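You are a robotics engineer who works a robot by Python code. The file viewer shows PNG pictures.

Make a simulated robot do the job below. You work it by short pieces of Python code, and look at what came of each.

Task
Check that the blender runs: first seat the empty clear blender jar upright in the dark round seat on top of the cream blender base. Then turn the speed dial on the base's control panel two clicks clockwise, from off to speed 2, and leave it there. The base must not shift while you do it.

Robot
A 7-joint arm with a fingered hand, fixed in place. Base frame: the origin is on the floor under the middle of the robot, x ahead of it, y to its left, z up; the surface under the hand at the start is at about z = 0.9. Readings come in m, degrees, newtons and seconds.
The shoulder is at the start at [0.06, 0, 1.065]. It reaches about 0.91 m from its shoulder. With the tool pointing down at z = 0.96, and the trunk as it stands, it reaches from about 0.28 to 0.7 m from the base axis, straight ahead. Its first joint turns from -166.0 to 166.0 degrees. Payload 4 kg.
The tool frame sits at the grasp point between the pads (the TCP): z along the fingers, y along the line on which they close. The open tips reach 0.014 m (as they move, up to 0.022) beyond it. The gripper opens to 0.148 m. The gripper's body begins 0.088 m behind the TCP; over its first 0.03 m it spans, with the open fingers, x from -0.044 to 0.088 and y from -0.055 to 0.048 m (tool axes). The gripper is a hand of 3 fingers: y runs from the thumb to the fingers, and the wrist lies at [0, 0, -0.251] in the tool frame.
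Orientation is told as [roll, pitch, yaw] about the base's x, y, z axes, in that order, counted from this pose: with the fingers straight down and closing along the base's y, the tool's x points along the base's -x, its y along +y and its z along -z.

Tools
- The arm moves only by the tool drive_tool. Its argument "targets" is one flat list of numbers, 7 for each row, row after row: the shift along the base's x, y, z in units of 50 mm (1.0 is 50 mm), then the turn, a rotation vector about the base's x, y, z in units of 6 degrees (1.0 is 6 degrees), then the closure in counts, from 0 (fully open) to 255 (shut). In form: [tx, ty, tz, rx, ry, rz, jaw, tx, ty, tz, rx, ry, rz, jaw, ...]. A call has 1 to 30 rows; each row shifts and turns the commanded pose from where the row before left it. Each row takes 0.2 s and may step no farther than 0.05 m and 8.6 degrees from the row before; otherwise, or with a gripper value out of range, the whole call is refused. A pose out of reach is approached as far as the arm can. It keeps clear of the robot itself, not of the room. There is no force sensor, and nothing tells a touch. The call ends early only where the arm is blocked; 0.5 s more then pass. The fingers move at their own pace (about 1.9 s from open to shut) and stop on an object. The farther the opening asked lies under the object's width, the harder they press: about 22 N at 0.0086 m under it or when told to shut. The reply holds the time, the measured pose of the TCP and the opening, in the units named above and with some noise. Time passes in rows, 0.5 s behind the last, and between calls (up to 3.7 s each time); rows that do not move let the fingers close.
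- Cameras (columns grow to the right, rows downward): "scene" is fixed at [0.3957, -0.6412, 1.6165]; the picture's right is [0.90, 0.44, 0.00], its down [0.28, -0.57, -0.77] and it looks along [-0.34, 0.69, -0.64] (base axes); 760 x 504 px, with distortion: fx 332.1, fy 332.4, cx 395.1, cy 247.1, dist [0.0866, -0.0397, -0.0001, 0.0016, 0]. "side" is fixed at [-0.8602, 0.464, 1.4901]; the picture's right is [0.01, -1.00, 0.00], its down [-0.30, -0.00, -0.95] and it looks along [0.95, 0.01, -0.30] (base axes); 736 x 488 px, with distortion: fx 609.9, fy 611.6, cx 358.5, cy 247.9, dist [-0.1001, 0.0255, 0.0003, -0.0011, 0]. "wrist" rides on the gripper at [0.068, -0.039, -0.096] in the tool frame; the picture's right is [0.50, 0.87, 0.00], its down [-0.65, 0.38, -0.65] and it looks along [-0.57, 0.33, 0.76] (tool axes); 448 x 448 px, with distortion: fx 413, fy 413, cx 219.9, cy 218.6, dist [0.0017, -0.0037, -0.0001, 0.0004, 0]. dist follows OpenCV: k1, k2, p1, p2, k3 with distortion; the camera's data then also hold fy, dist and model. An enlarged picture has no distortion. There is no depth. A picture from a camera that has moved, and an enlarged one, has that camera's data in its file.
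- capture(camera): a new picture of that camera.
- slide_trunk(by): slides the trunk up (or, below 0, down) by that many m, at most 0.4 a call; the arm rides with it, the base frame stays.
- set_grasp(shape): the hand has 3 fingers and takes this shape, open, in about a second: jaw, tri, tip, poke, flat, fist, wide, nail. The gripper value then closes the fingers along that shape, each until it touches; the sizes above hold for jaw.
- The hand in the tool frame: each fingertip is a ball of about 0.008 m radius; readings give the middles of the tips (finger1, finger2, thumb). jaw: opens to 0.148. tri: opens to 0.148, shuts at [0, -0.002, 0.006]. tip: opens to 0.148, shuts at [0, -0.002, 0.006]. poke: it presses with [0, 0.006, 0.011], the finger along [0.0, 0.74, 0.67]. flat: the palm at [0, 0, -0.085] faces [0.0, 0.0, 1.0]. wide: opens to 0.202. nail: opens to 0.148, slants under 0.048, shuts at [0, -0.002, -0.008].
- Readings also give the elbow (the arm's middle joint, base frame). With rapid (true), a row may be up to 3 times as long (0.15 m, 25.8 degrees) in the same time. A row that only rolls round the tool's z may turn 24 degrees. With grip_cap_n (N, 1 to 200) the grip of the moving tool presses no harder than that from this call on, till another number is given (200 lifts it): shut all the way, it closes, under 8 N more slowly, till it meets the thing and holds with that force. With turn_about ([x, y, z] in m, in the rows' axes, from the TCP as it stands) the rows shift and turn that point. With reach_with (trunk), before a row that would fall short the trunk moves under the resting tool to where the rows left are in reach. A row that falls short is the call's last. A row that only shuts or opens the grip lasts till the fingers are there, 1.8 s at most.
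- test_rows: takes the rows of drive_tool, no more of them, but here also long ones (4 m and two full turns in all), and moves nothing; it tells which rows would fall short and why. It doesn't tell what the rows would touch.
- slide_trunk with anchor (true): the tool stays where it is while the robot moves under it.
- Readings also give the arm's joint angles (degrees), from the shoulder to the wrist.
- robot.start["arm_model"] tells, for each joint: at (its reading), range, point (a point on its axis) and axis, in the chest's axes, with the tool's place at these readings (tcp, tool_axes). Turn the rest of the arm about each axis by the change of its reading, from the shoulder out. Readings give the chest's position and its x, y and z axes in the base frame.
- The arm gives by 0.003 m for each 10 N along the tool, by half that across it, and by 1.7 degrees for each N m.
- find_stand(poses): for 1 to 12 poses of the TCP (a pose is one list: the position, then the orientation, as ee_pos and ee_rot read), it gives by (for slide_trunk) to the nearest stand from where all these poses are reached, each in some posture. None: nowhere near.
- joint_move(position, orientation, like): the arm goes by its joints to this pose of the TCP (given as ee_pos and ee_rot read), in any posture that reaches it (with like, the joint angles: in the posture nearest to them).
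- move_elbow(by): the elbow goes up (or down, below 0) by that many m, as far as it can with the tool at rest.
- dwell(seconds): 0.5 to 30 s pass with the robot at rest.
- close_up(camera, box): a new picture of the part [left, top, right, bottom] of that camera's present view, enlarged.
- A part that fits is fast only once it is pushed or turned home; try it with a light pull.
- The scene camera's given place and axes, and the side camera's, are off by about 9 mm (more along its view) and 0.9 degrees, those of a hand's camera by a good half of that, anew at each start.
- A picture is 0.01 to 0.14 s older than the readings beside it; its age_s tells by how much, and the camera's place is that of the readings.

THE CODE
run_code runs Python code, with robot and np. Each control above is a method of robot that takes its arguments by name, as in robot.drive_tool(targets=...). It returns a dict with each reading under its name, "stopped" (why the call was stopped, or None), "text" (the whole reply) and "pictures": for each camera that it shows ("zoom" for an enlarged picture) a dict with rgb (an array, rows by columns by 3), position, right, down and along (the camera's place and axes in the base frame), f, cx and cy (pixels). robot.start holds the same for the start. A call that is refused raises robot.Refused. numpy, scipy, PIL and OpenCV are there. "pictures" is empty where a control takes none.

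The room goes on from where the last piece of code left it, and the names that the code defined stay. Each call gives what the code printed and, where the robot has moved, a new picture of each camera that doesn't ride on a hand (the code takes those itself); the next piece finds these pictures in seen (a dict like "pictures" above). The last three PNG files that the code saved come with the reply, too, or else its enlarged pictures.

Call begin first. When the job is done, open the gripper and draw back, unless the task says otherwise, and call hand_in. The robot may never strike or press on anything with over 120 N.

Request:
begin()

```text
The code runs in /workdir/runs/start0.
time: 0.0
ee_pos: [0.0631, 0.4206, 1.2657]
ee_rot: [0.1, 0.1, 0.0]
finger_gap: 0.1478
shape: jaw
fingertips: [[0.0704, 0.0409, 0.0061], [-0.071, 0.0408, 0.0058], [-0.0003, -0.0819, 0.0061]]
joint angles: [-89.9, 15.4, -0.6, 56.1, 0.1, 108.5, -0.7]
elbow: [0.0624, 0.1256, 1.3781]
trunk travel left (down, up): [-0.5, 0.09]
chest position: [0.0, 0.0007, 1.0649]
chest axes: [[1.0, 0.0, 0.0], [0.0, 1.0, -0.0002], [0.0, 0.0002, 1.0]]
at 0 s; pictures: scene, side
```

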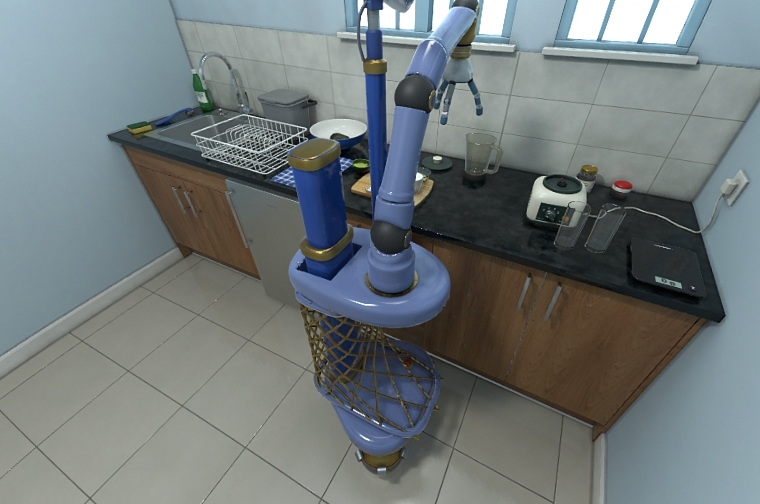

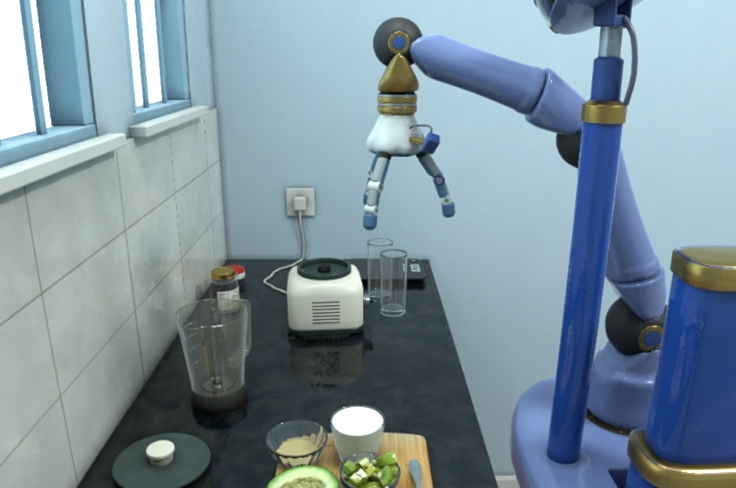

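```python
import numpy as np, cv2
from PIL import Image
print({k:v for k,v in robot.start.items() if k not in('pictures','text')})
for k,p in robot.start['pictures'].items():
    print(k,{a:b for a,b in p.items() if a!='rgb'})
def save(p,n):
    Image.fromarray(np.asarray(p['rgb']).astype(np.uint8)).save(n)
r=robot.close_up(camera='scene',box=[500,150,660,270]); z1=r['pictures']['zoom']; save(z1,'a.png'); print(r['text'])
r=robot.close_up(camera='scene',box=[420,110,540,200]); z2=r['pictures']['zoom']; save(z2,'b.png')
r=robot.close_up(camera='side',box=[160,220,440,430]); z3=r['pictures']['zoom']; save(z3,'c.png')
for p in (z1,z2,z3): print({a:b for a,b in p.items() if a!='rgb'}, p['rgb'].shape)
```

```text
{'stopped': None, 'time': 0.0, 'ee_pos': [0.0631, 0.4206, 1.2657], 'ee_rot': [0.1, 0.1, 0.0], 'finger_gap': 0.1478, 'shape': 'jaw', 'fingertips': [[0.0704, 0.0409, 0.0061], [-0.071, 0.0408, 0.0058], [-0.0003, -0.0819, 0.0061]], 'joint angles': [-89.9, 15.4, -0.6, 56.1, 0.1, 108.5, -0.7], 'elbow': [0.0624, 0.1256, 1.3781], 'trunk travel left (down, up)': [-0.5, 0.09], 'chest position': [0.0, 0.0007, 1.0649], 'chest axes': [[1.0, 0.0, 0.0], [0.0, 1.0, -0.0002], [0.0, 0.0002, 1.0]], 'arm_model': {'at': [-89.86, 15.39, -0.62, 56.11, 0.14, 108.49, -0.72], 'range': [[-164.0, 164.0], [-84.0, 118.0], [-147.0, 147.0], [2.0, 147.0], [-164.0, 164.0], [-115.0, 115.0], [-172.0, 172.0]], 'point': [[0.06, -0.0002, -0.1617], [0.0601, -0.0002, 0.0002], [0.0601, 0.0266, 0.0976], [0.0608, 0.1243, 0.315], [0.0617, 0.2109, 0.3825], [0.0642, 0.4194, 0.4523], [0.0642, 0.4194, 0.3823]], 'axis': [[0.0, 0.0002, -1.0], [-1.0, 0.0025, 0.0], [0.0007, 0.2653, 0.9642], [-0.9999, 0.0129, -0.0028], [0.0113, 0.9482, 0.3174], [-0.9999, 0.0121, -0.0005], [0.0005, 0.0003, -1.0]], 'slides': [False, False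, False, False, False, False, False], 'tcp': [0.0643, 0.4194, 0.2016], 'tool_axes': [[-1.0, -0.0005, -0.0005], [-0.0005, 1.0, 0.0003], [0.0005, 0.0003, -1.0]]}}
scene {'position': array([ 0.3957, -0.6412,  1.6165]), 'right': array([0.8981, 0.4397, 0.    ]), 'down': array([ 0.2801, -0.572 , -0.7709]), 'along': array([-0.339 ,  0.6924, -0.6369]), 'f': 332.1, 'cx': 395.1, 'cy': 247.1, 'fy': 332.4, 'dist': array([ 0.0866, -0.0397, -0.0001,  0.0016,  0.    ]), 'model': 'radial', 'age_s': 0.02}
wrist {'position': array([-0.0034,  0.3803,  1.3619]), 'right': array([-0.5014,  0.8652, -0.0013]), 'down': array([0.6542, 0.3802, 0.6539]), 'along': array([ 0.5663,  0.3269, -0.7567]), 'f': 413.0, 'cx': 219.9, 'cy': 218.6, 'fy': 413.0, 'dist': array([ 0.0017, -0.0037, -0.0001,  0.0004,  0.    ]), 'model': 'radial', 'age_s': 0.044}
side {'position': array([-0.8602,  0.464 ,  1.4901]), 'right': array([ 0.0146, -0.9999,  0.    ]), 'down': array([-0.2997, -0.0044, -0.954 ]), 'along': array([ 0.9539,  0.0139, -0.2998]), 'f': 609.9, 'cx': 358.5, 'cy': 247.9, 'fy': 611.6, 'dist': array([-0.1001,  0.0255,  0.0003, -0.0011,  0.    ]), 'model': 'radial', 'age_s': 0.051}
4.27 times; it has an f, cx and cy of its own
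{'position': array([ 0.3957, -0.6412,  1.6165]), 'right': array([0.8981, 0.4397, 0.    ]), 'down': array([ 0.2801, -0.572 , -0.7709]), 'along': array([-0.339 ,  0.6924, -0.6369]), 'f': 1418.2, 'cx': -383.7, 'cy': 407.8, 'age_s': 0.02} (505, 760, 3)
{'position': array([ 0.3957, -0.6412,  1.6165]), 'right': array([0.8981, 0.4397, 0.    ]), 'down': array([ 0.2801, -0.572 , -0.7709]), 'along': array([-0.339 ,  0.6924, -0.6369]), 'f': 1887.4, 'cx': -93.9, 'cy': 767.3, 'age_s': 0.02} (505, 760, 3)
{'position': array([-0.8602,  0.464 ,  1.4901]), 'right': array([ 0.0146, -0.9999,  0.    ]), 'down': array([-0.2997, -0.0044, -0.954 ]), 'along': array([ 0.9539,  0.0139, -0.2998]), 'f': 1392.6, 'cx': 504.5, 'cy': 64.1, 'age_s': 0.051} (486, 736, 3)
at 0 s; pictures: a.png, b.png, c.png
```

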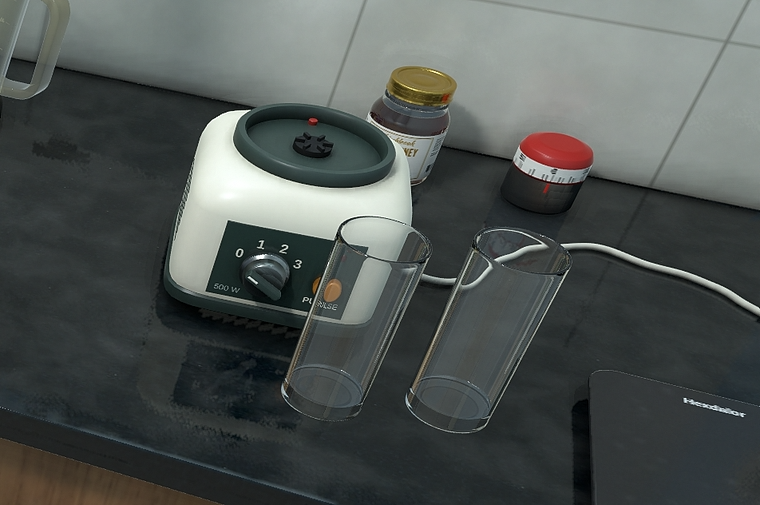

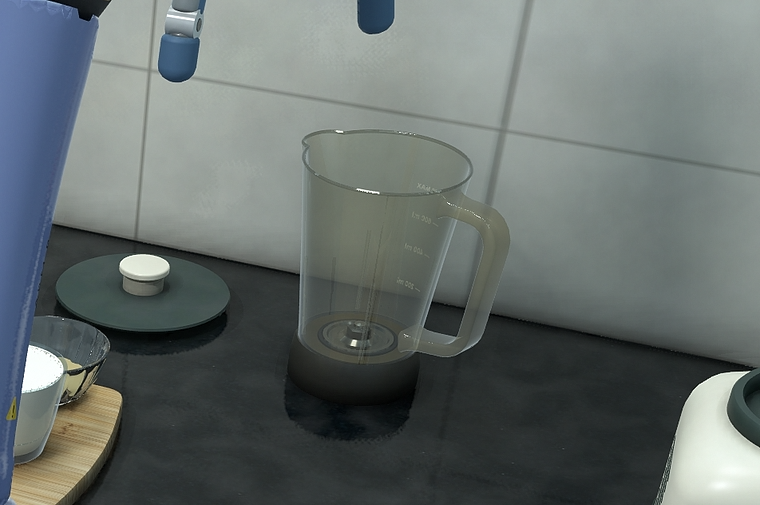

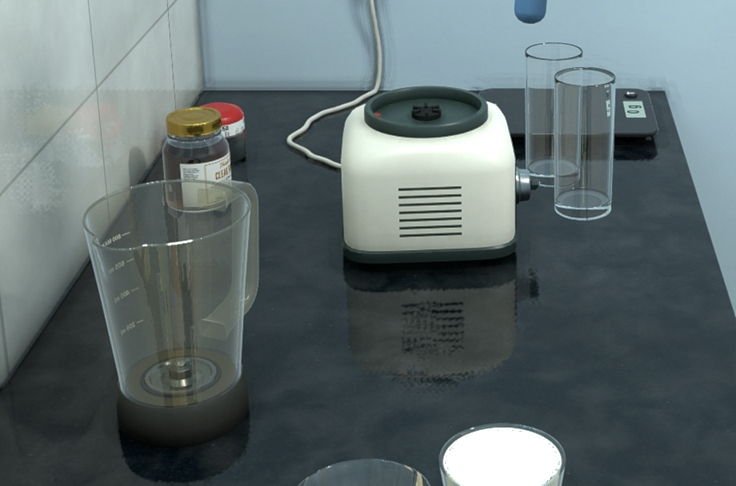

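```python
from scipy.spatial.transform import Rotation as Rot
def ray(p,u,v):
    if 'dist' in p and p.get('dist') is not None:
        K=np.array([[p['f'],0,p['cx']],[0,p.get('fy',p['f']),p['cy']],[0,0,1.]])
        x,y=cv2.undistortPoints(np.array([[[u,v]]],float),K,np.array(p['dist'],float))[0,0]
    else:
        x=(u-p['cx'])/p['f']; y=(v-p['cy'])/p.get('fy',p['f'])
    d=x*np.array(p['right'])+y*np.array(p['down'])+np.array(p['along'])
    return np.array(p['position'],float), d/np.linalg.norm(d)
def onz(p,u,v,z):
    o,d=ray(p,u,v); return o+d*(z-o[2])/d[2]
def tri(*obs):
    A=np.zeros((3,3));b=np.zeros(3);R=[]
    for p,u,v in obs:
        o,d=ray(p,u,v); M=np.eye(3)-np.outer(d,d); A+=M;b+=M@o;R.append((o,M))
    X=np.linalg.solve(A,b)
    return X,[round(float(np.linalg.norm(M@(X-o))),4) for o,M in R]
def proj(p,X):
    X=np.atleast_2d(X)-np.array(p['position'])
    c=np.stack([X@np.array(p['right']),X@np.array(p['down']),X@np.array(p['along'])],1)
    x=c[:,0]/c[:,2];y=c[:,1]/c[:,2]
    if p.get('dist') is not None:
        k1,k2,p1,p2,k3=p['dist']; r2=x*x+y*y; g=1+k1*r2+k2*r2**2+k3*r2**3
        x,y=x*g+2*p1*x*y+p2*(r2+2*x*x), y*g+p1*(r2+2*y*y)+2*p2*x*y
    return np.stack([p['f']*x+p['cx'],p.get('fy',p['f'])*y+p['cy']],1)
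np.set_printoptions(precision=4,suppress=True)
print('coupler',tri((z1,313,142),(z3,426,110)))
print('red',tri((z1,313,121),(z3,378,115)))
print('jar hub',tri((z2,357,327),(z3,180,365)))
print('jar rim c',tri((z2,387,161),(z3,168,213)))
print('glass1 top',tri((z1,383,241),(z3,584,76)), 'bot',tri((z1,322,394),(z3,583,207)))
print('glass2 top',tri((z1,523,252),(z3,553,51)), 'bot',tri((z1,447,406),(z3,552,178)))
print('dial',tri((z1,264,283),(z3,536,184)))
r=robot.close_up(camera='scene',box=[520,165,600,235]); z4=r['pictures']['zoom']; save(z4,'a.png')
r=robot.close_up(camera='side',box=[275,235,415,345]); z5=r['pictures']['zoom']; save(z5,'b.png')
r=robot.close_up(camera='side',box=[160,285,280,425]); z6=r['pictures']['zoom']; save(z6,'c.png')
```

```text
coupler (array([0.4541, 0.5625, 1.0306]), [0.0021, 0.0021])
red (array([0.4508, 0.6104, 1.0263]), [0.0022, 0.0022])
jar hub (array([0.1136, 0.7356, 0.9371]), [0.0032, 0.0032])
jar rim c (array([0.1149, 0.7365, 1.0685]), [0.0051, 0.0051])
glass1 top (array([0.5145, 0.4016, 1.0455]), [0.0, 0.0]) bot (array([0.5148, 0.4008, 0.8996]), [0.0014, 0.0014])
glass2 top (array([0.6074, 0.4321, 1.0444]), [0.0002, 0.0002]) bot (array([0.6061, 0.4325, 0.8961]), [0.0019, 0.0019])
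dial (array([0.4488, 0.4524, 0.9541]), [0.0026, 0.0026])
at 0 s; pictures: a.png, b.png, c.png
```

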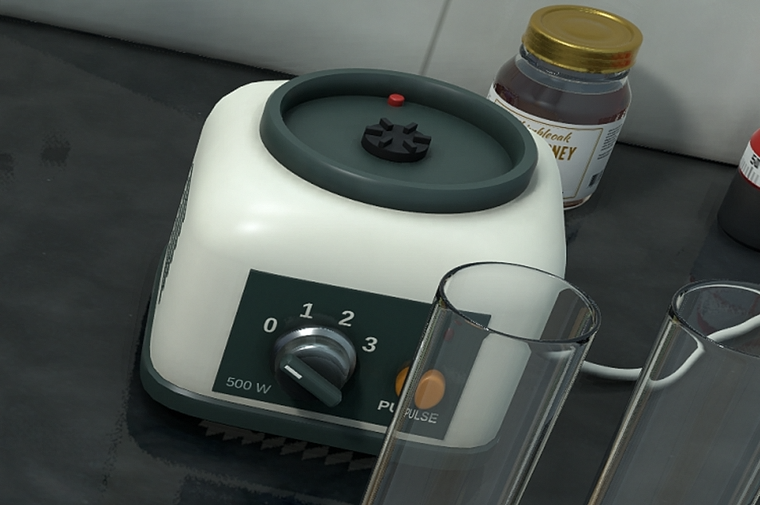

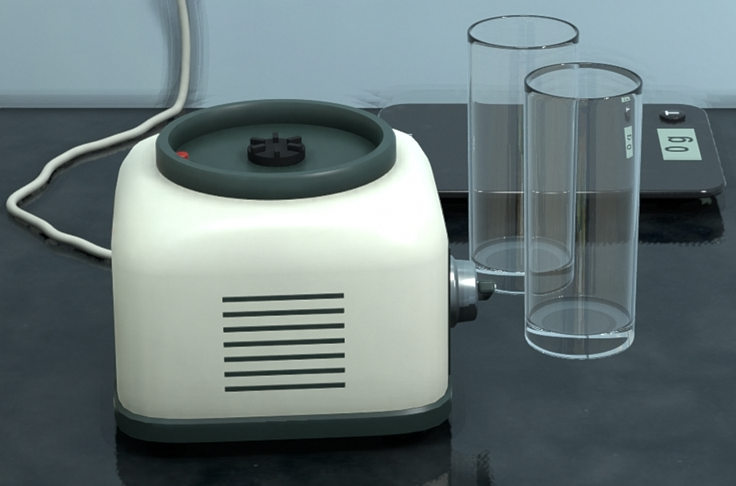

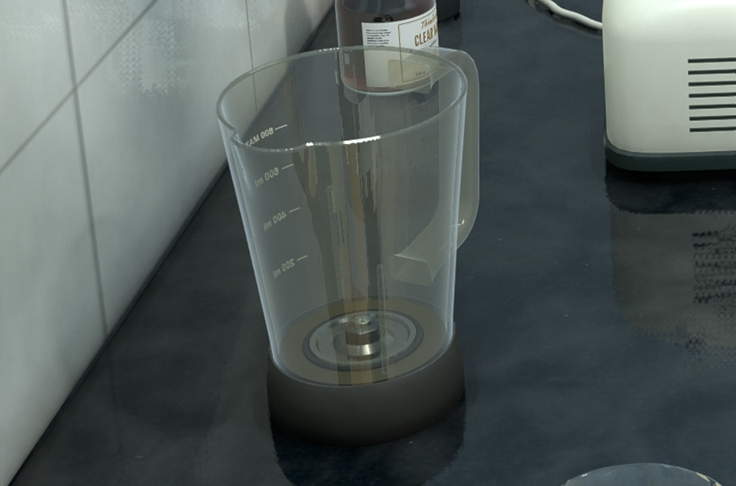

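```python
def brief(r):
    print({k:r[k] for k in ('time','ee_pos','ee_rot','finger_gap','stopped','joint angles','fingertips','elbow','chest position') if k in r})
def hold(j,n=1,**kw):
    return robot.drive_tool(targets=[0,0,0,0,0,0,j]*n,**kw)
ims=[];HS=[]
for j in (0,60,120,180,255):
    r=hold(j,2); print(j,r['finger_gap'],r['fingertips'])
    c=robot.close_up(camera='side',box=[345,90,475,250])['pictures']['zoom']; HS.append((j,r,c))
    ims.append(c['rgb'][:,170:570])
print(r['text']); print(r['pictures'].keys())
Image.fromarray(np.hstack(ims)).save('a.png')
r=hold(0,2)
w=robot.capture(camera='wrist')['pictures']['wrist']; save(w,'b.png')
print({a:b for a,b in w.items() if a!='rgb'})
```

```text
0 0.1478 [[0.0704, 0.0409, 0.0061], [-0.071, 0.0408, 0.0058], [-0.0003, -0.0819, 0.0061]]
60 0.1109 [[0.0555, 0.032, 0.0063], [-0.0562, 0.0314, 0.0061], [0.0, -0.0651, 0.0058]]
120 0.0776 [[0.0407, 0.0232, 0.0057], [-0.0407, 0.0223, 0.0065], [0.0001, -0.0472, 0.0061]]
180 0.0431 [[0.0248, 0.0159, 0.0056], [-0.0258, 0.0153, 0.0062], [-0.0002, -0.0296, 0.0059]]
255 0.0001 [[0.0058, 0.0032, 0.006], [-0.0048, 0.0027, 0.0055], [-0.0002, -0.0052, 0.0061]]
time: 7.5
ee_pos: [0.0631, 0.4206, 1.2657]
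ee_rot: [0.1, 0.1, 0.0]
finger_gap: 0.0001
shape: jaw
fingertips: [[0.0058, 0.0032, 0.006], [-0.0048, 0.0027, 0.0055], [-0.0002, -0.0052, 0.0061]]
joint angles: [-89.9, 15.4, -0.6, 56.1, 0.1, 108.5, -0.7]
elbow: [0.0624, 0.1256, 1.3781]
joints allow a turn about the tool's z of: [180.0, -180.0]
trunk travel left (down, up): [-0.5, 0.09]
chest position: [0.0, 0.0007, 1.0649]
chest axes: [[1.0, 0.0, 0.0001], [0.0, 1.0, -0.0002], [-0.0001, 0.0002, 1.0]]
dict_keys([])
{'position': array([-0.0034,  0.3803,  1.3619]), 'right': array([-0.5015,  0.8652, -0.0013]), 'down': array([0.6542, 0.3802, 0.6539]), 'along': array([ 0.5663,  0.327 , -0.7567]), 'f': 413.0, 'cx': 219.9, 'cy': 218.6, 'fy': 413.0, 'dist': array([ 0.0017, -0.0037, -0.0001,  0.0004,  0.    ]), 'model': 'radial', 'age_s': 0.023}
at 9 s; pictures: scene, side, a.png, b.png
```

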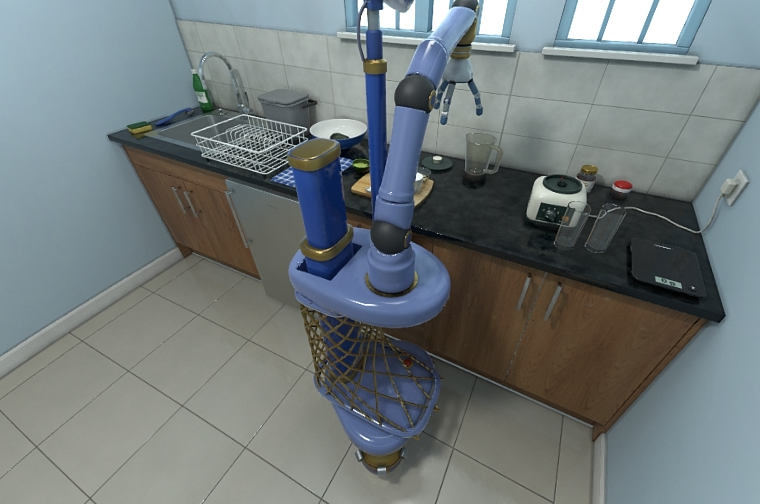

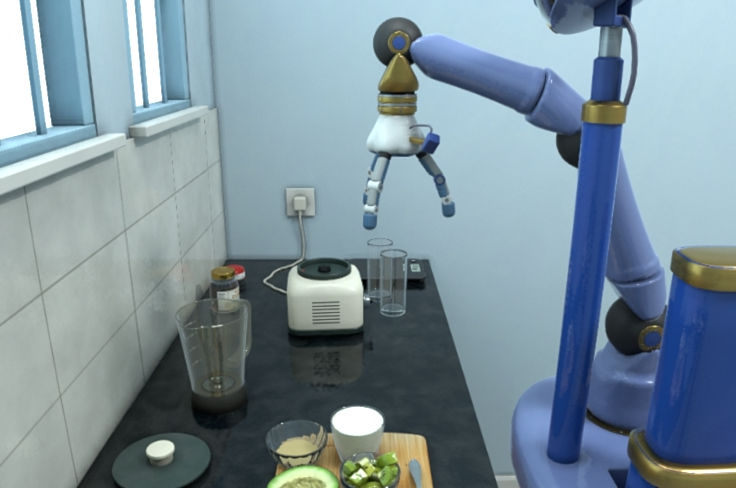

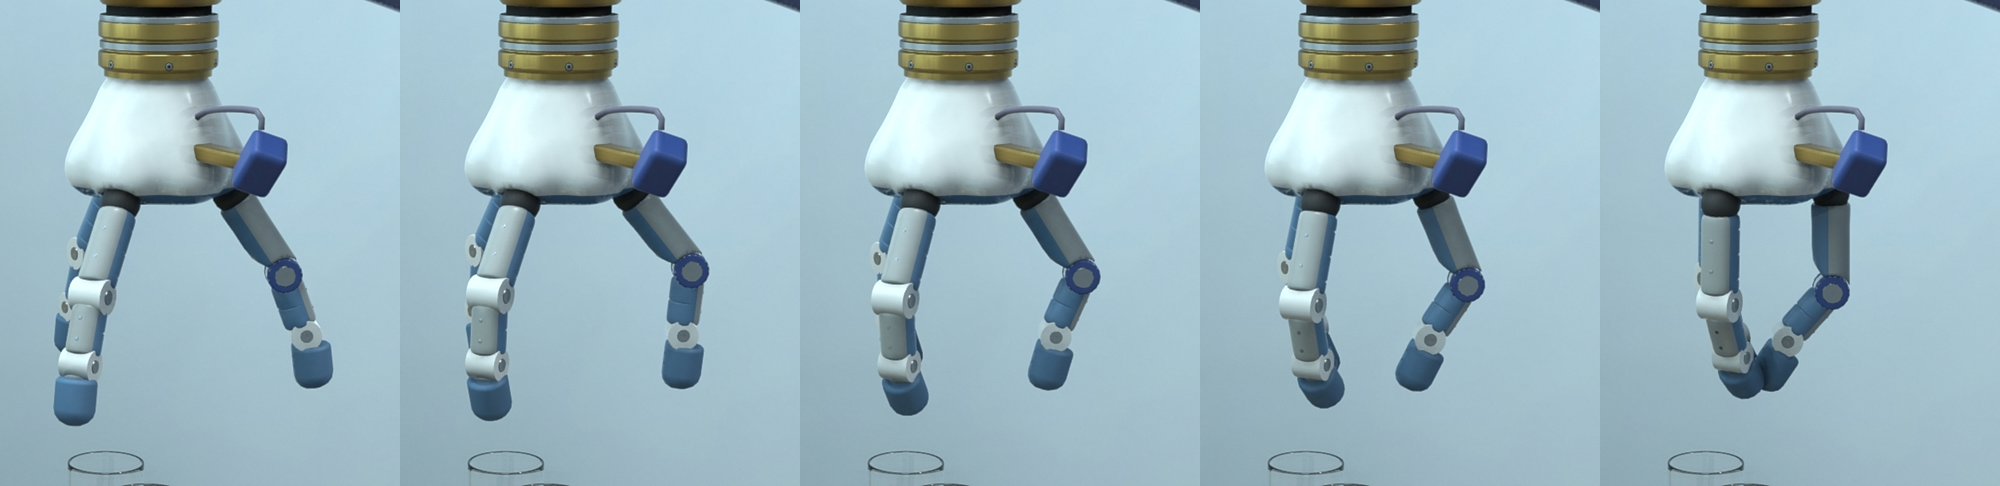

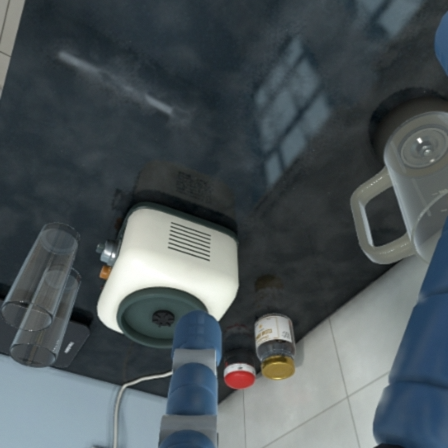

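```python
R0=np.diag([-1.,1,-1])
def Rm(rpy): return Rot.from_euler('xyz',rpy,degrees=True).as_matrix()@R0
def rpy(R): return Rot.from_matrix(R@R0).as_euler('xyz',degrees=True)
def Rax(ax,deg): 
    ax=np.array(ax,float); return Rot.from_rotvec(ax/np.linalg.norm(ax)*np.radians(deg)).as_matrix()
def tilted(yaw,az,th):
    a=np.radians(az); return Rax([np.sin(a),-np.cos(a),0],th)@Rm([0,0,yaw])
S={'r':r,'jaw':0}
def upd(r):
    if 'ee_pos' in r: S['r']=r
    return r
def pose(): return np.array(S['r']['ee_pos']),Rm(S['r']['ee_rot'])
def rows_to(p,R,jaw,step=0.02,astep=5,frm=None):
    p0,Rc=frm if frm is not None else pose()
    d=np.array(p)-p0; rv=Rot.from_matrix(R@Rc.T).as_rotvec(degrees=True)
    n=max(1,int(np.ceil(max(np.linalg.norm(d)/step,np.linalg.norm(rv)/astep))))
    return [list(d/n/0.05)+list(rv/n/6)+[jaw]]*n
def run(rows,**kw):
    for i in range(0,len(rows),30):
        r=upd(robot.drive_tool(targets=[float(x) for row in rows[i:i+30] for x in row],**kw))
        if r['stopped']: print('STOPPED',r['stopped'],r['text']); break
    return r
def go(p,R=None,jaw=None,step=0.02,astep=5,**kw):
    if R is None: R=pose()[1]
    if jaw is None: jaw=S['jaw']
    S['jaw']=jaw
    r=run(rows_to(p,R,jaw,step,astep),**kw)
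    pp,RR=pose()
    print('at',pp,r['ee_rot'],'err',(pp-p)*1000,round(np.degrees(Rot.from_matrix(RR@R.T).magnitude()),2),'gap',r['finger_gap'],'q',r['joint angles'],'chest',r['chest position'][2])
    return r
def test(p,R):
    rows=rows_to(p,R,S['jaw'],0.04,8)
    print(robot.test_rows(targets=[float(x) for row in rows for x in row])['text'])
V={}
def shot(name,fn=None,sc=2):
    w=robot.capture(camera='wrist')['pictures']['wrist']; w=dict(w); w['tcp'],w['R']=pose(); V[name]=w
    if fn: Image.fromarray(w['rgb']).resize((448*sc,448*sc),Image.BICUBIC).save(fn)
    return w
print(tilted(40,70,23)[:,2])
r=upd(robot.slide_trunk(by=0.085,anchor=True)); brief(r)
go([0.07,0.50,1.25],Rm([0,0,40])); shot('j1','a.png')
go([0.17,0.52,1.22],Rm([0,0,75])); shot('j2','b.png')
go([0.26,0.52,1.20],Rm([0,0,5])); shot('b1','c.png')
```

```text
[ 0.1336  0.3672 -0.9205]
{'time': 10.9, 'ee_pos': [0.0641, 0.4202, 1.2656], 'ee_rot': [0.1, 0.1, 0.0], 'finger_gap': 0.1464, 'stopped': None, 'joint angles': [-89.9, 10.5, -0.5, 78.3, 0.1, 91.3, -0.7], 'fingertips': [[0.0708, 0.0411, 0.0055], [-0.0704, 0.0412, 0.0063], [0.0002, -0.0827, 0.0069]], 'elbow': [0.0637, 0.0977, 1.4736], 'chest position': [0.0002, -0.0003, 1.1487]}
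at [0.0716 0.4994 1.2514] [-0.2, 0.1, 40.1] err [ 1.6 -0.6  1.4] 0.25 gap 0.1464 q [-85.4, 26.5, 5.8, 57.9, -2.6, 96.0, -39.7] chest 1.1486
at [0.1693 0.5204 1.2199] [0.0, -0.1, 75.2] err [-0.7  0.4 -0.1] 0.22 gap 0.1464 q [-72.5, 32.5, 10.8, 54.3, -5.8, 93.5, -84.0] chest 1.1486
at [0.2599 0.5198 1.2005] [0.2, 0.1, 4.5] err [-0.1 -0.2  0.5] 0.55 gap 0.1464 q [-70.6, 38.0, -3.6, 48.3, 2.4, 93.6, -26.6] chest 1.15
at 18 s; pictures: scene, side, a.png, b.png, c.png
```

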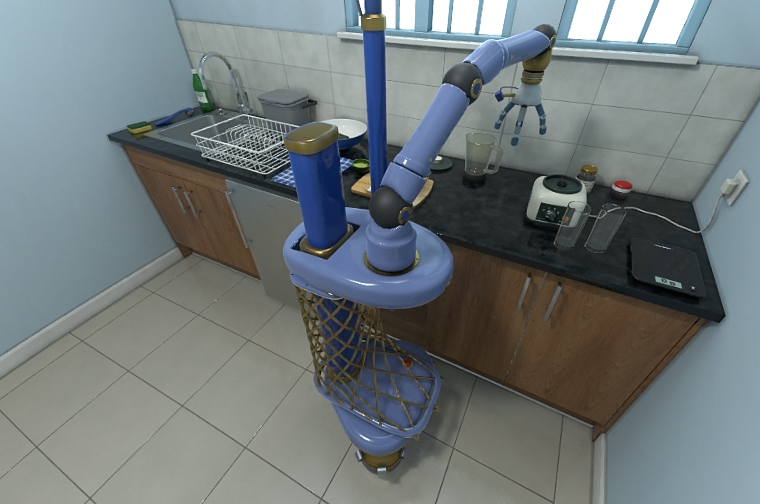

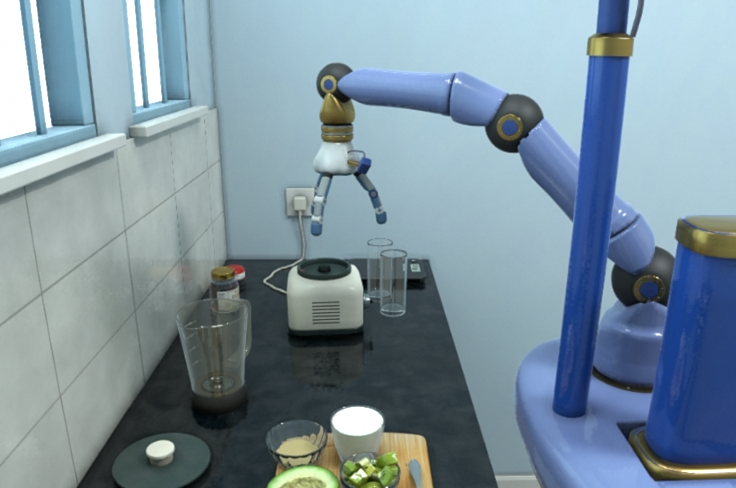

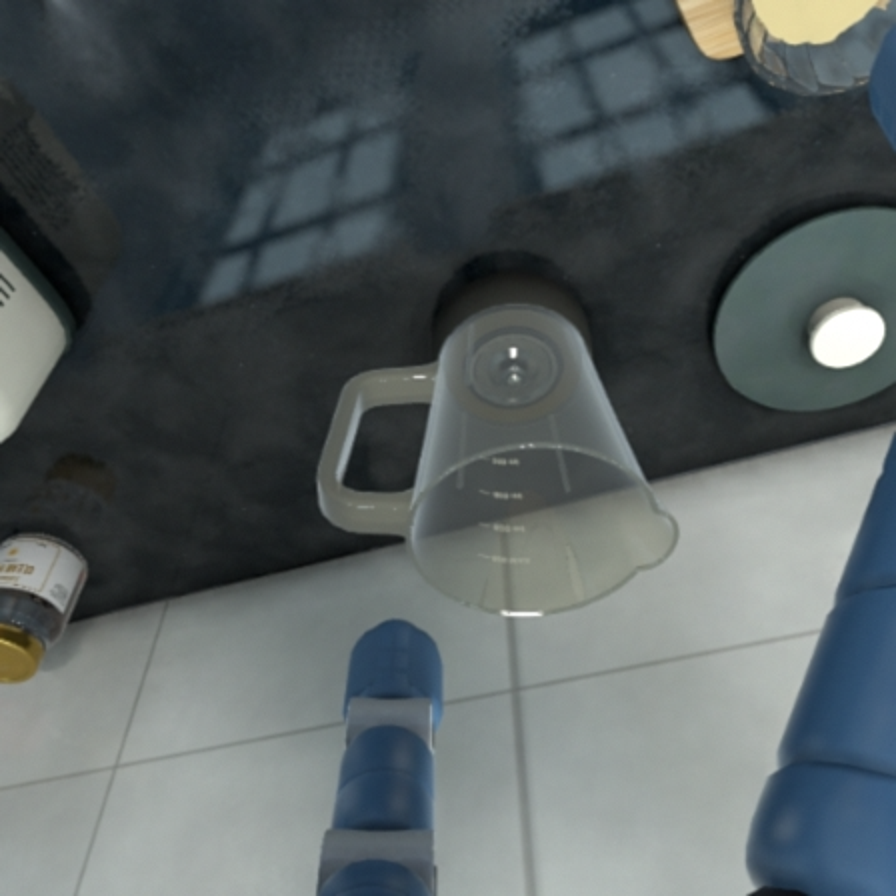

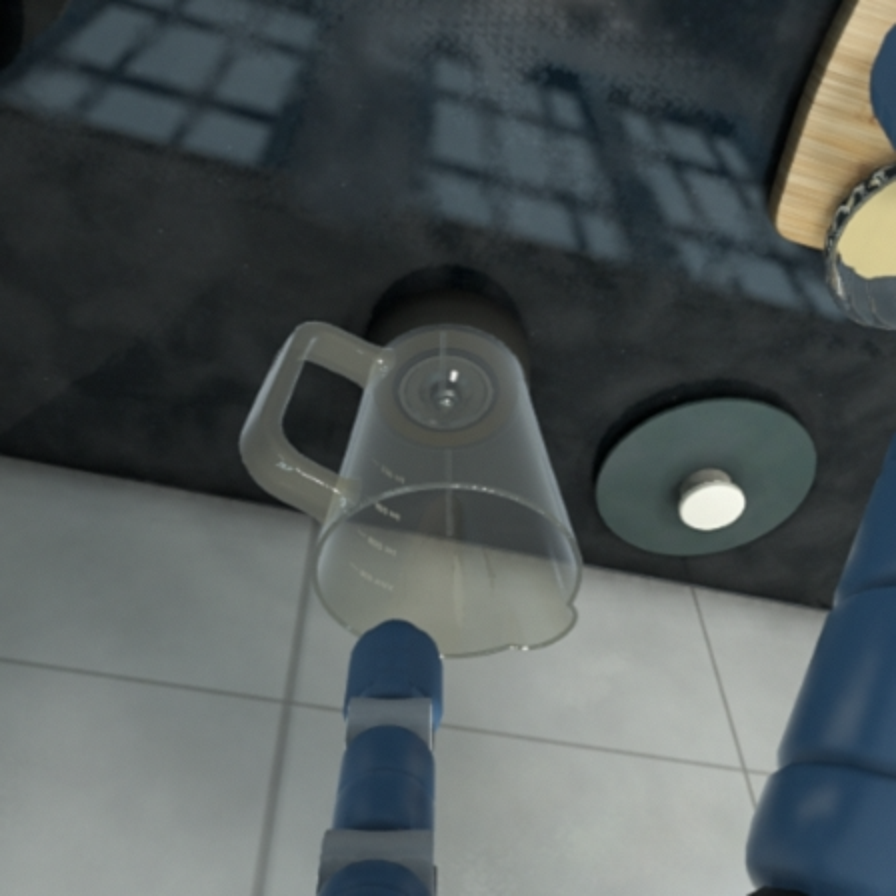

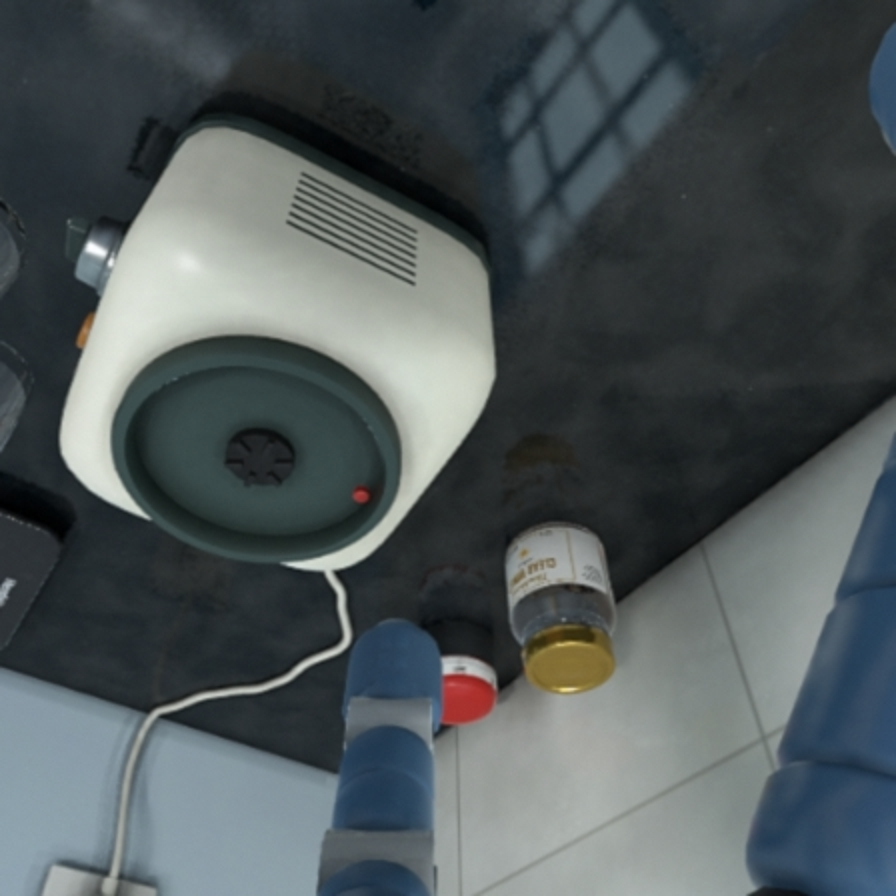

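```python
go([0.36,0.47,1.14],Rm([0,0,20])); shot('b2','a.png')
go([0.42,0.36,1.15],Rm([0,0,60])); shot('b3','b.png')
go([0.50,0.42,1.17],Rm([0,0,100])); shot('b4','c.png')
```

```text
at [0.3592 0.4707 1.1392] [0.1, -0.2, 20.2] err [-0.8  0.7 -0.8] 0.3 gap 0.1464 q [-58.2, 36.9, -1.2, 60.8, 0.8, 82.2, -53.1] chest 1.15
at [0.4199 0.3598 1.1503] [0.4, 0.1, 60.2] err [-0.1 -0.2  0.3] 0.46 gap 0.1464 q [-43.0, 27.1, 2.8, 75.0, -1.0, 78.1, -104.5] chest 1.1505
at [0.4987 0.4191 1.1703] [-0.3, 0.0, 99.9] err [-1.3 -0.9  0.3] 0.32 gap 0.1463 q [-42.5, 58.7, 9.2, 15.0, -8.4, 106.1, -145.0] chest 1.1505
at 24 s; pictures: scene, side, a.png, b.png, c.png
```

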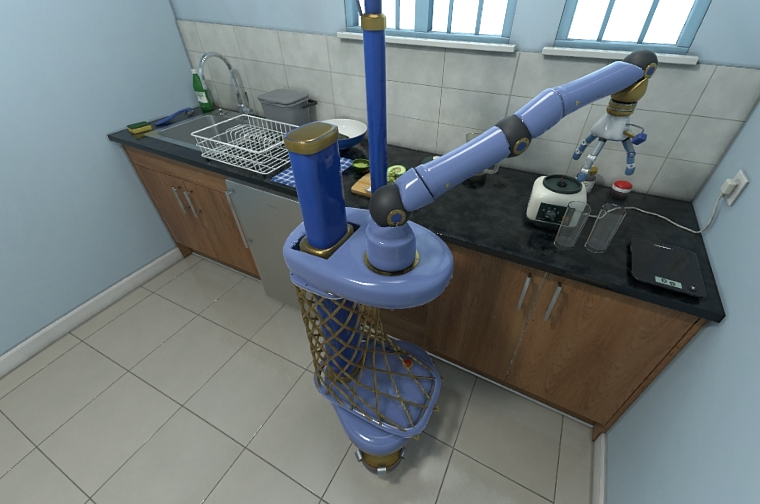

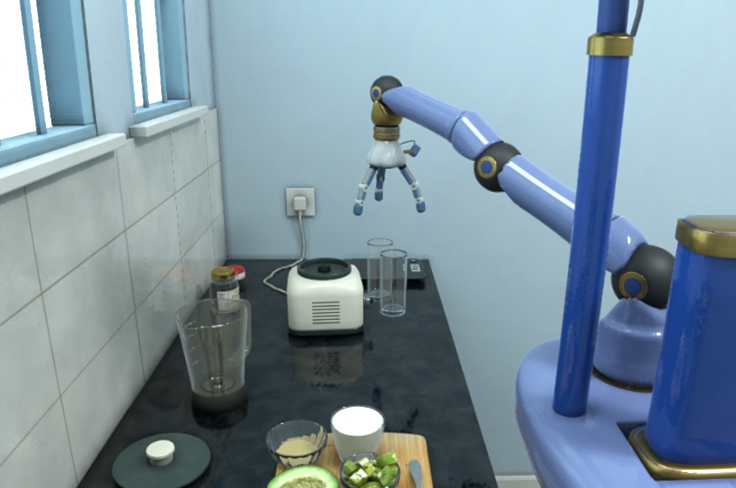

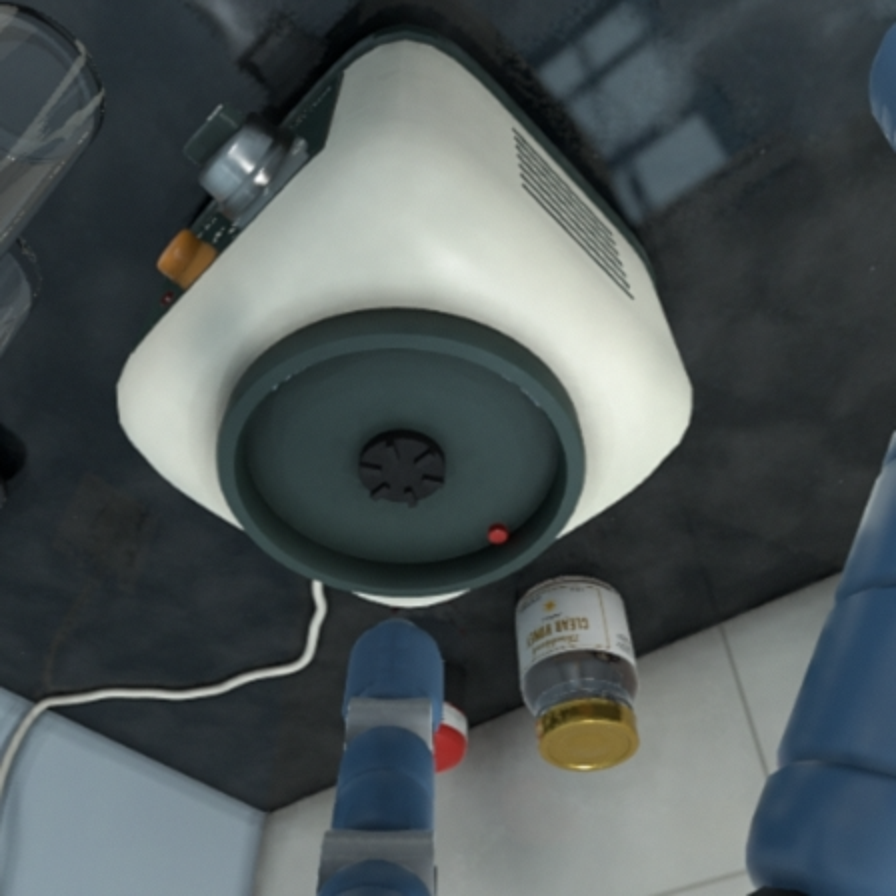

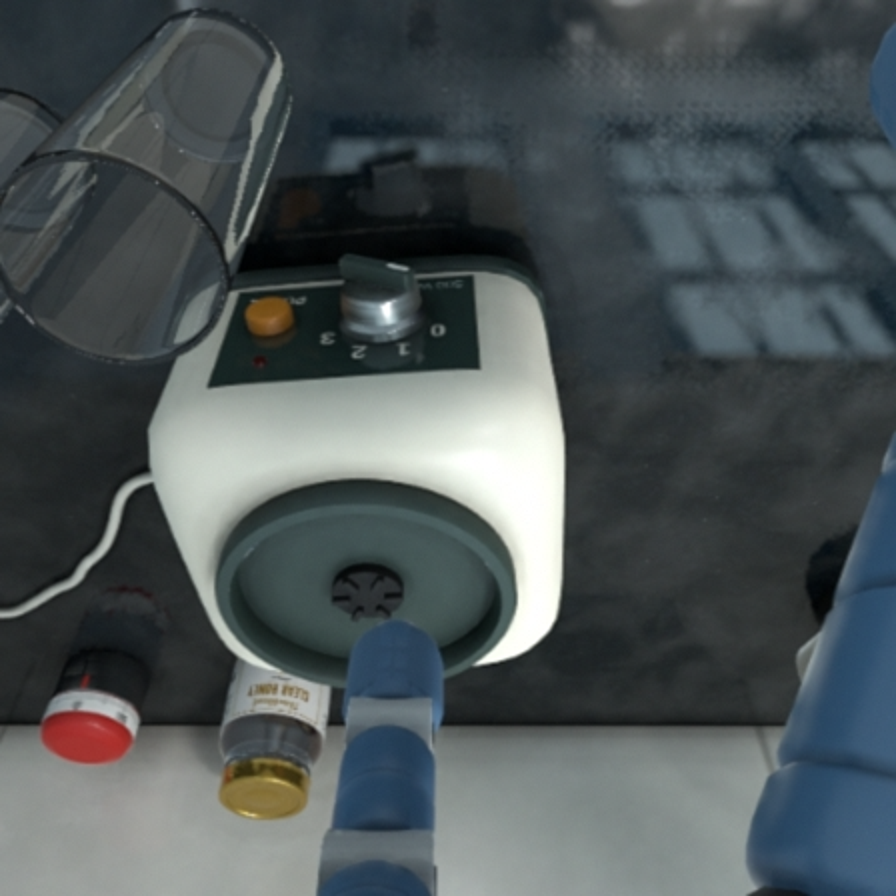

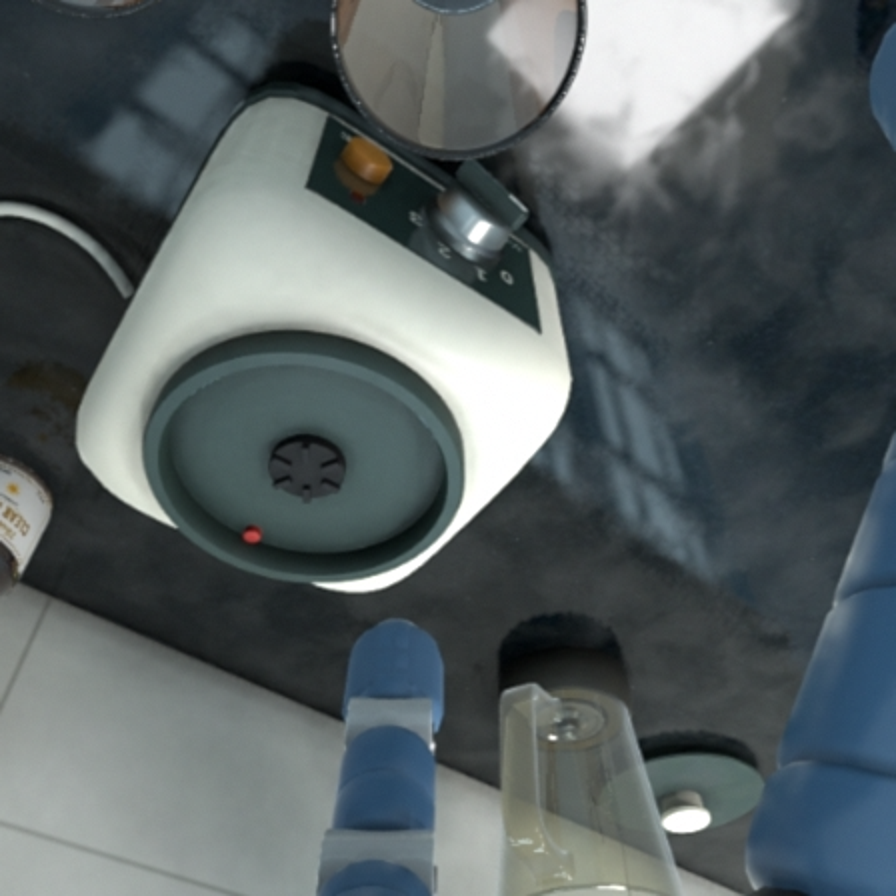

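```python
from scipy.optimize import least_squares
V.update(z1=z1,z2=z2,z3=z3,z4=z4,z5=z5,z6=z6)
grp={'z1':'scene','z2':'scene','z4':'scene','z3':'side','z5':'side','z6':'side'}
F={'red':{'b1':(361,495),'b2':(498,535),'b4':(252,536),'z4':(396,98),'z5':(182,154)},
'coup':{'b1':(260,461),'b2':(402,470),'b3':(367,595),'b4':(307,469),'z4':(396,136),'z5':(276,145)},
'pTL':{'b2':(324,148),'b3':(480,369),'b4':(541,334),'z4':(250,269)},
'pTR':{'b3':(208,387),'b4':(306,186),'z4':(491,315)},
'pBL':{'b2':(344,70),'b3':(474,276),'z4':(212,391)},
'vT+':{'b1':(415,284),'b2':(633,298),'z5':(223,299)},
'vT-':{'b1':(287,223),'b2':(522,186),'z5':(344,295)},
'vB-':{'b1':(302,173),'b2':(513,128),'z5':(345,385)},
'honey':{'b1':(569,668),'b2':(588,742),'b3':(264,795),'z4':(583,29),'z3':(194,118)},
'hub':{'j1':(515,377),'j2':(446,401),'z2':(357,325),'z6':(362,321)},
'knob':{'j1':(848,338),'j2':(712,506),'b4':(686,818),'z2':(145,265)},
'tA':{'j1':(516,689),'j2':(288,704)},
'tB':{'j1':(116,767),'b1':(766,739)},
'n0':{'b3':(438,331),'b4':(507,277),'z4':(270,325)},
'n1':{'b3':(404,349),'b4':(481,273),'z4':(307,311)},
'n2':{'b3':(359,352),'b4':(444,251),'z4':(346,318)},
'n3':{'b3':(328,339),'b4':(416,217),'z4':(370,344)},
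}
def uv(v,q): return np.array(q,float) if v in grp else (np.array(q,float)+.5)/2-.5
def corr(p,c):
    A=np.stack([p['right'],p['down'],p['along']],1); 
    U,_,Vt=np.linalg.svd(A); A=U@Vt
    q=dict(p); q['position']=np.array(p['position'])+A@c[:3]; B=A@Rot.from_rotvec(c[3:6]).as_matrix()
    q['right'],q['down'],q['along']=B.T; return q
def BA(F):
    names=list(F); wv=sorted({v for f in F.values() for v in f if v not in grp})
    X0=np.array([tri(*[(V[v],*uv(v,q)) for v,q in F[n].items()])[0] for n in names])
    def unpack(x):
        C={'wrist':x[:6],'scene':x[6:12],'side':x[12:18]}
        P={v:x[18+6*i:24+6*i] for i,v in enumerate(wv)}
        return C,P,x[18+6*len(wv):].reshape(-1,3)
    def res(x):
        C,P,X=unpack(x); out=[]
        cams={v:corr(V[v],C[grp[v]]) for v in grp}; cams.update({v:corr(corr(V[v],C['wrist']),P[v]) for v in wv})
        for n,Xi in zip(names,X):
            for v,q in F[n].items(): out+=list((proj(cams[v],Xi)[0]-uv(v,q))/(1.5 if v in grp else 0.6))
        out+=list(C['wrist']/np.array([.003]*3+[.006]*3))
        for k in('scene','side'): out+=list(C[k]/np.array([.006,.006,.01]+[.01]*3))
        for v in wv: out+=list(P[v]/np.array([.0005]*3+[.0015]*3))
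        return np.array(out)
    s=least_squares(res,np.r_[np.zeros(18+6*len(wv)),X0.ravel()],loss='soft_l1',x_scale=0.01)
    C,P,X=unpack(s.x); print('rms',np.sqrt(np.mean(s.fun**2)))
    cov=np.linalg.inv(s.jac.T@s.jac); sd=np.sqrt(np.diag(cov))
    for k in C: print(k,C[k][:3]*1000,np.degrees(C[k][3:]))
    print('sd wrist',sd[:3]*1000,np.degrees(sd[3:6]))
    for n,Xi,si in zip(names,X,sd[18+6*len(wv):].reshape(-1,3)): print(n,Xi,(si*1000).round(1))
    return C,P,dict(zip(names,X))
C,P,X=BA(F)
def cam(v):
    if v in grp: return corr(V[v],C[grp[v]])
    q=corr(V[v],C['wrist'])
    return corr(q,P[v]) if v in P else q
```

```text
rms 0.5441095622051799
wrist [10.4783  3.6021  1.4136] [-0.2301  0.1189 -0.1359]
scene [-4.9882  2.3799  0.0785] [ 0.1072 -0.4539 -0.2462]
side [ -0.7905   1.6036 -12.2759] [-0.0787  0.0931  0.5325]
sd wrist [1.3408 2.552  2.8232] [0.2123 0.1937 0.1856]
red [0.4346 0.6087 1.0283] [0.9 1.  4.2]
coup [0.4392 0.5598 1.0304] [0.8 0.8 4.1]
pTL [0.3937 0.4705 0.9928] [0.9 0.9 4.1]
pTR [0.4994 0.4799 0.9921] [0.9 1.1 4.2]
pBL [0.3936 0.4702 0.9226] [1.  1.1 4.3]
vT+ [0.3513 0.582  0.9818] [1.1 1.  4.2]
vT- [0.3573 0.5229 0.9813] [1.1 0.9 4.1]
vB- [0.3567 0.5227 0.933 ] [1.1 1.  4.3]
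honey [0.5222 0.8138 0.9939] [1.5 2.2 4.8]
hub [0.097  0.7339 0.9406] [1.4 1.7 4.8]
knob [-0.0995  0.7801  0.9316] [2.2 2.5 5.3]
tA [0.1503 0.8913 1.0536] [1.6 4.6 5.2]
tB [0.4448 0.8826 1.0586] [6.8 9.4 6.5]
n0 [0.4098 0.471  0.9659] [0.9 1.1 4.2]
n1 [0.4235 0.4721 0.9769] [0.9 1.1 4.2]
n2 [0.4412 0.474  0.977 ] [0.9 1.1 4.2]
n3 [0.455  0.4749 0.9657] [0.9 1.1 4.3]
at 24 s; pictures: none, as the robot has not moved
```

```python
def circ(c,r,n=72,Rr=None):
    t=np.linspace(0,2*np.pi,n+1); L=np.stack([r*np.cos(t),r*np.sin(t),0*t],1)
    return np.array(c)+(L if Rr is None else L@Rr.T)
def fitcirc(obs,x0):
    def res(x):
        out=[]
        for v,pts in obs.items():
            c=cam(v)
            for q in pts:
                Y=onz(c,*uv(v,q),x[2]); out.append(np.hypot(*(Y[:2]-x[:2]))-x[3])
        return np.array(out)*1000
    s=least_squares(res,x0,loss='soft_l1',x_scale=.01); print(s.x,'rms mm',np.sqrt(np.mean(s.fun**2))); return s.x
rim=fitcirc({'j1':[(411,530),(425,494),(470,460),(540,445),(600,456),(645,485),(440,585),(520,614),(590,601)],
 'j2':[(316,570),(335,522),(390,494),(450,486),(520,502),(570,545),(580,575),(335,618),(460,656)],
 'z2':[(470,168),(440,142),(380,131),(330,181),(368,191),(430,193)],
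 'z6':[(465,85),(400,48),(300,58),(219,105),(340,143),(420,123)]},[0.1,0.735,1.07,0.056])
ring=fitcirc({'b1':[(112,445),(125,495),(180,543),(270,561),(350,539),(400,465)],
 'b2':[(218,455),(245,535),(320,584),(410,595),(510,572),(585,470)],
 'b3':[(216,590),(250,652),(310,679),(480,660),(516,595)],
 'b4':[(144,455),(175,527),(250,573),(330,581),(420,553),(464,470)],
 'z4':[(261,116),(300,79),(380,69),(470,90),(537,150)],
 'z5':[(156,140),(200,110),(280,100),(360,113),(396,140)]},[0.44,0.56,1.035,0.064])
def draw(v,curves,sc=2,c=None,pts=None):
    c=c or cam(v); im=c['rgb'].copy()
    if sc!=1: im=cv2.resize(im,None,fx=sc,fy=sc,interpolation=cv2.INTER_CUBIC)
    cols=[(255,0,0),(0,255,0),(255,255,0),(255,0,255),(0,255,255),(255,128,0)]
    for i,cu in enumerate(curves):
        q=(proj(c,cu)+.5)*sc-.5
        for a in q:
            if np.all(np.abs(a)<5000): cv2.circle(im,(int(round(a[0])),int(round(a[1]))),1,cols[i%6],-1)
    return im
jc=[circ(rim[:3],rim[3]),circ([*rim[:2],0.902],0.05),circ([*rim[:2],0.93],0.046)]
bc=[circ(ring[:3],ring[3]),circ(ring[:3],0.056),circ([*ring[:2],ring[2]-0.012],0.056)]
Image.fromarray(np.hstack([draw('j1',jc),draw('j2',jc)])).save('a.png')
Image.fromarray(np.hstack([draw('b2',bc),draw('b4',bc)])).save('b.png')
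Image.fromarray(np.vstack([np.hstack([draw('z2',jc,1)[:486],draw('z6',jc,1)]),np.hstack([draw('z4',bc,1)[:486],draw('z5',bc,1)])])).save('c.png')
print('spout',tri((cam('j1'),*uv('j1',(676,540))),(cam('j2'),*uv('j2',(560,636))))[0])
print('handle',tri((cam('j1'),*uv('j1',(327,495))),(cam('j2'),*uv('j2',(251,458))))[0])
```

```text
[0.0969 0.7357 1.0713 0.0612] rms mm 1.6404382619785596
[0.4391 0.5601 1.0352 0.062 ] rms mm 1.7305262153803065
spout [0.0304 0.7631 1.0705]
handle [0.1943 0.6982 1.0496]
at 24 s; pictures: a.png, b.png, c.png
```

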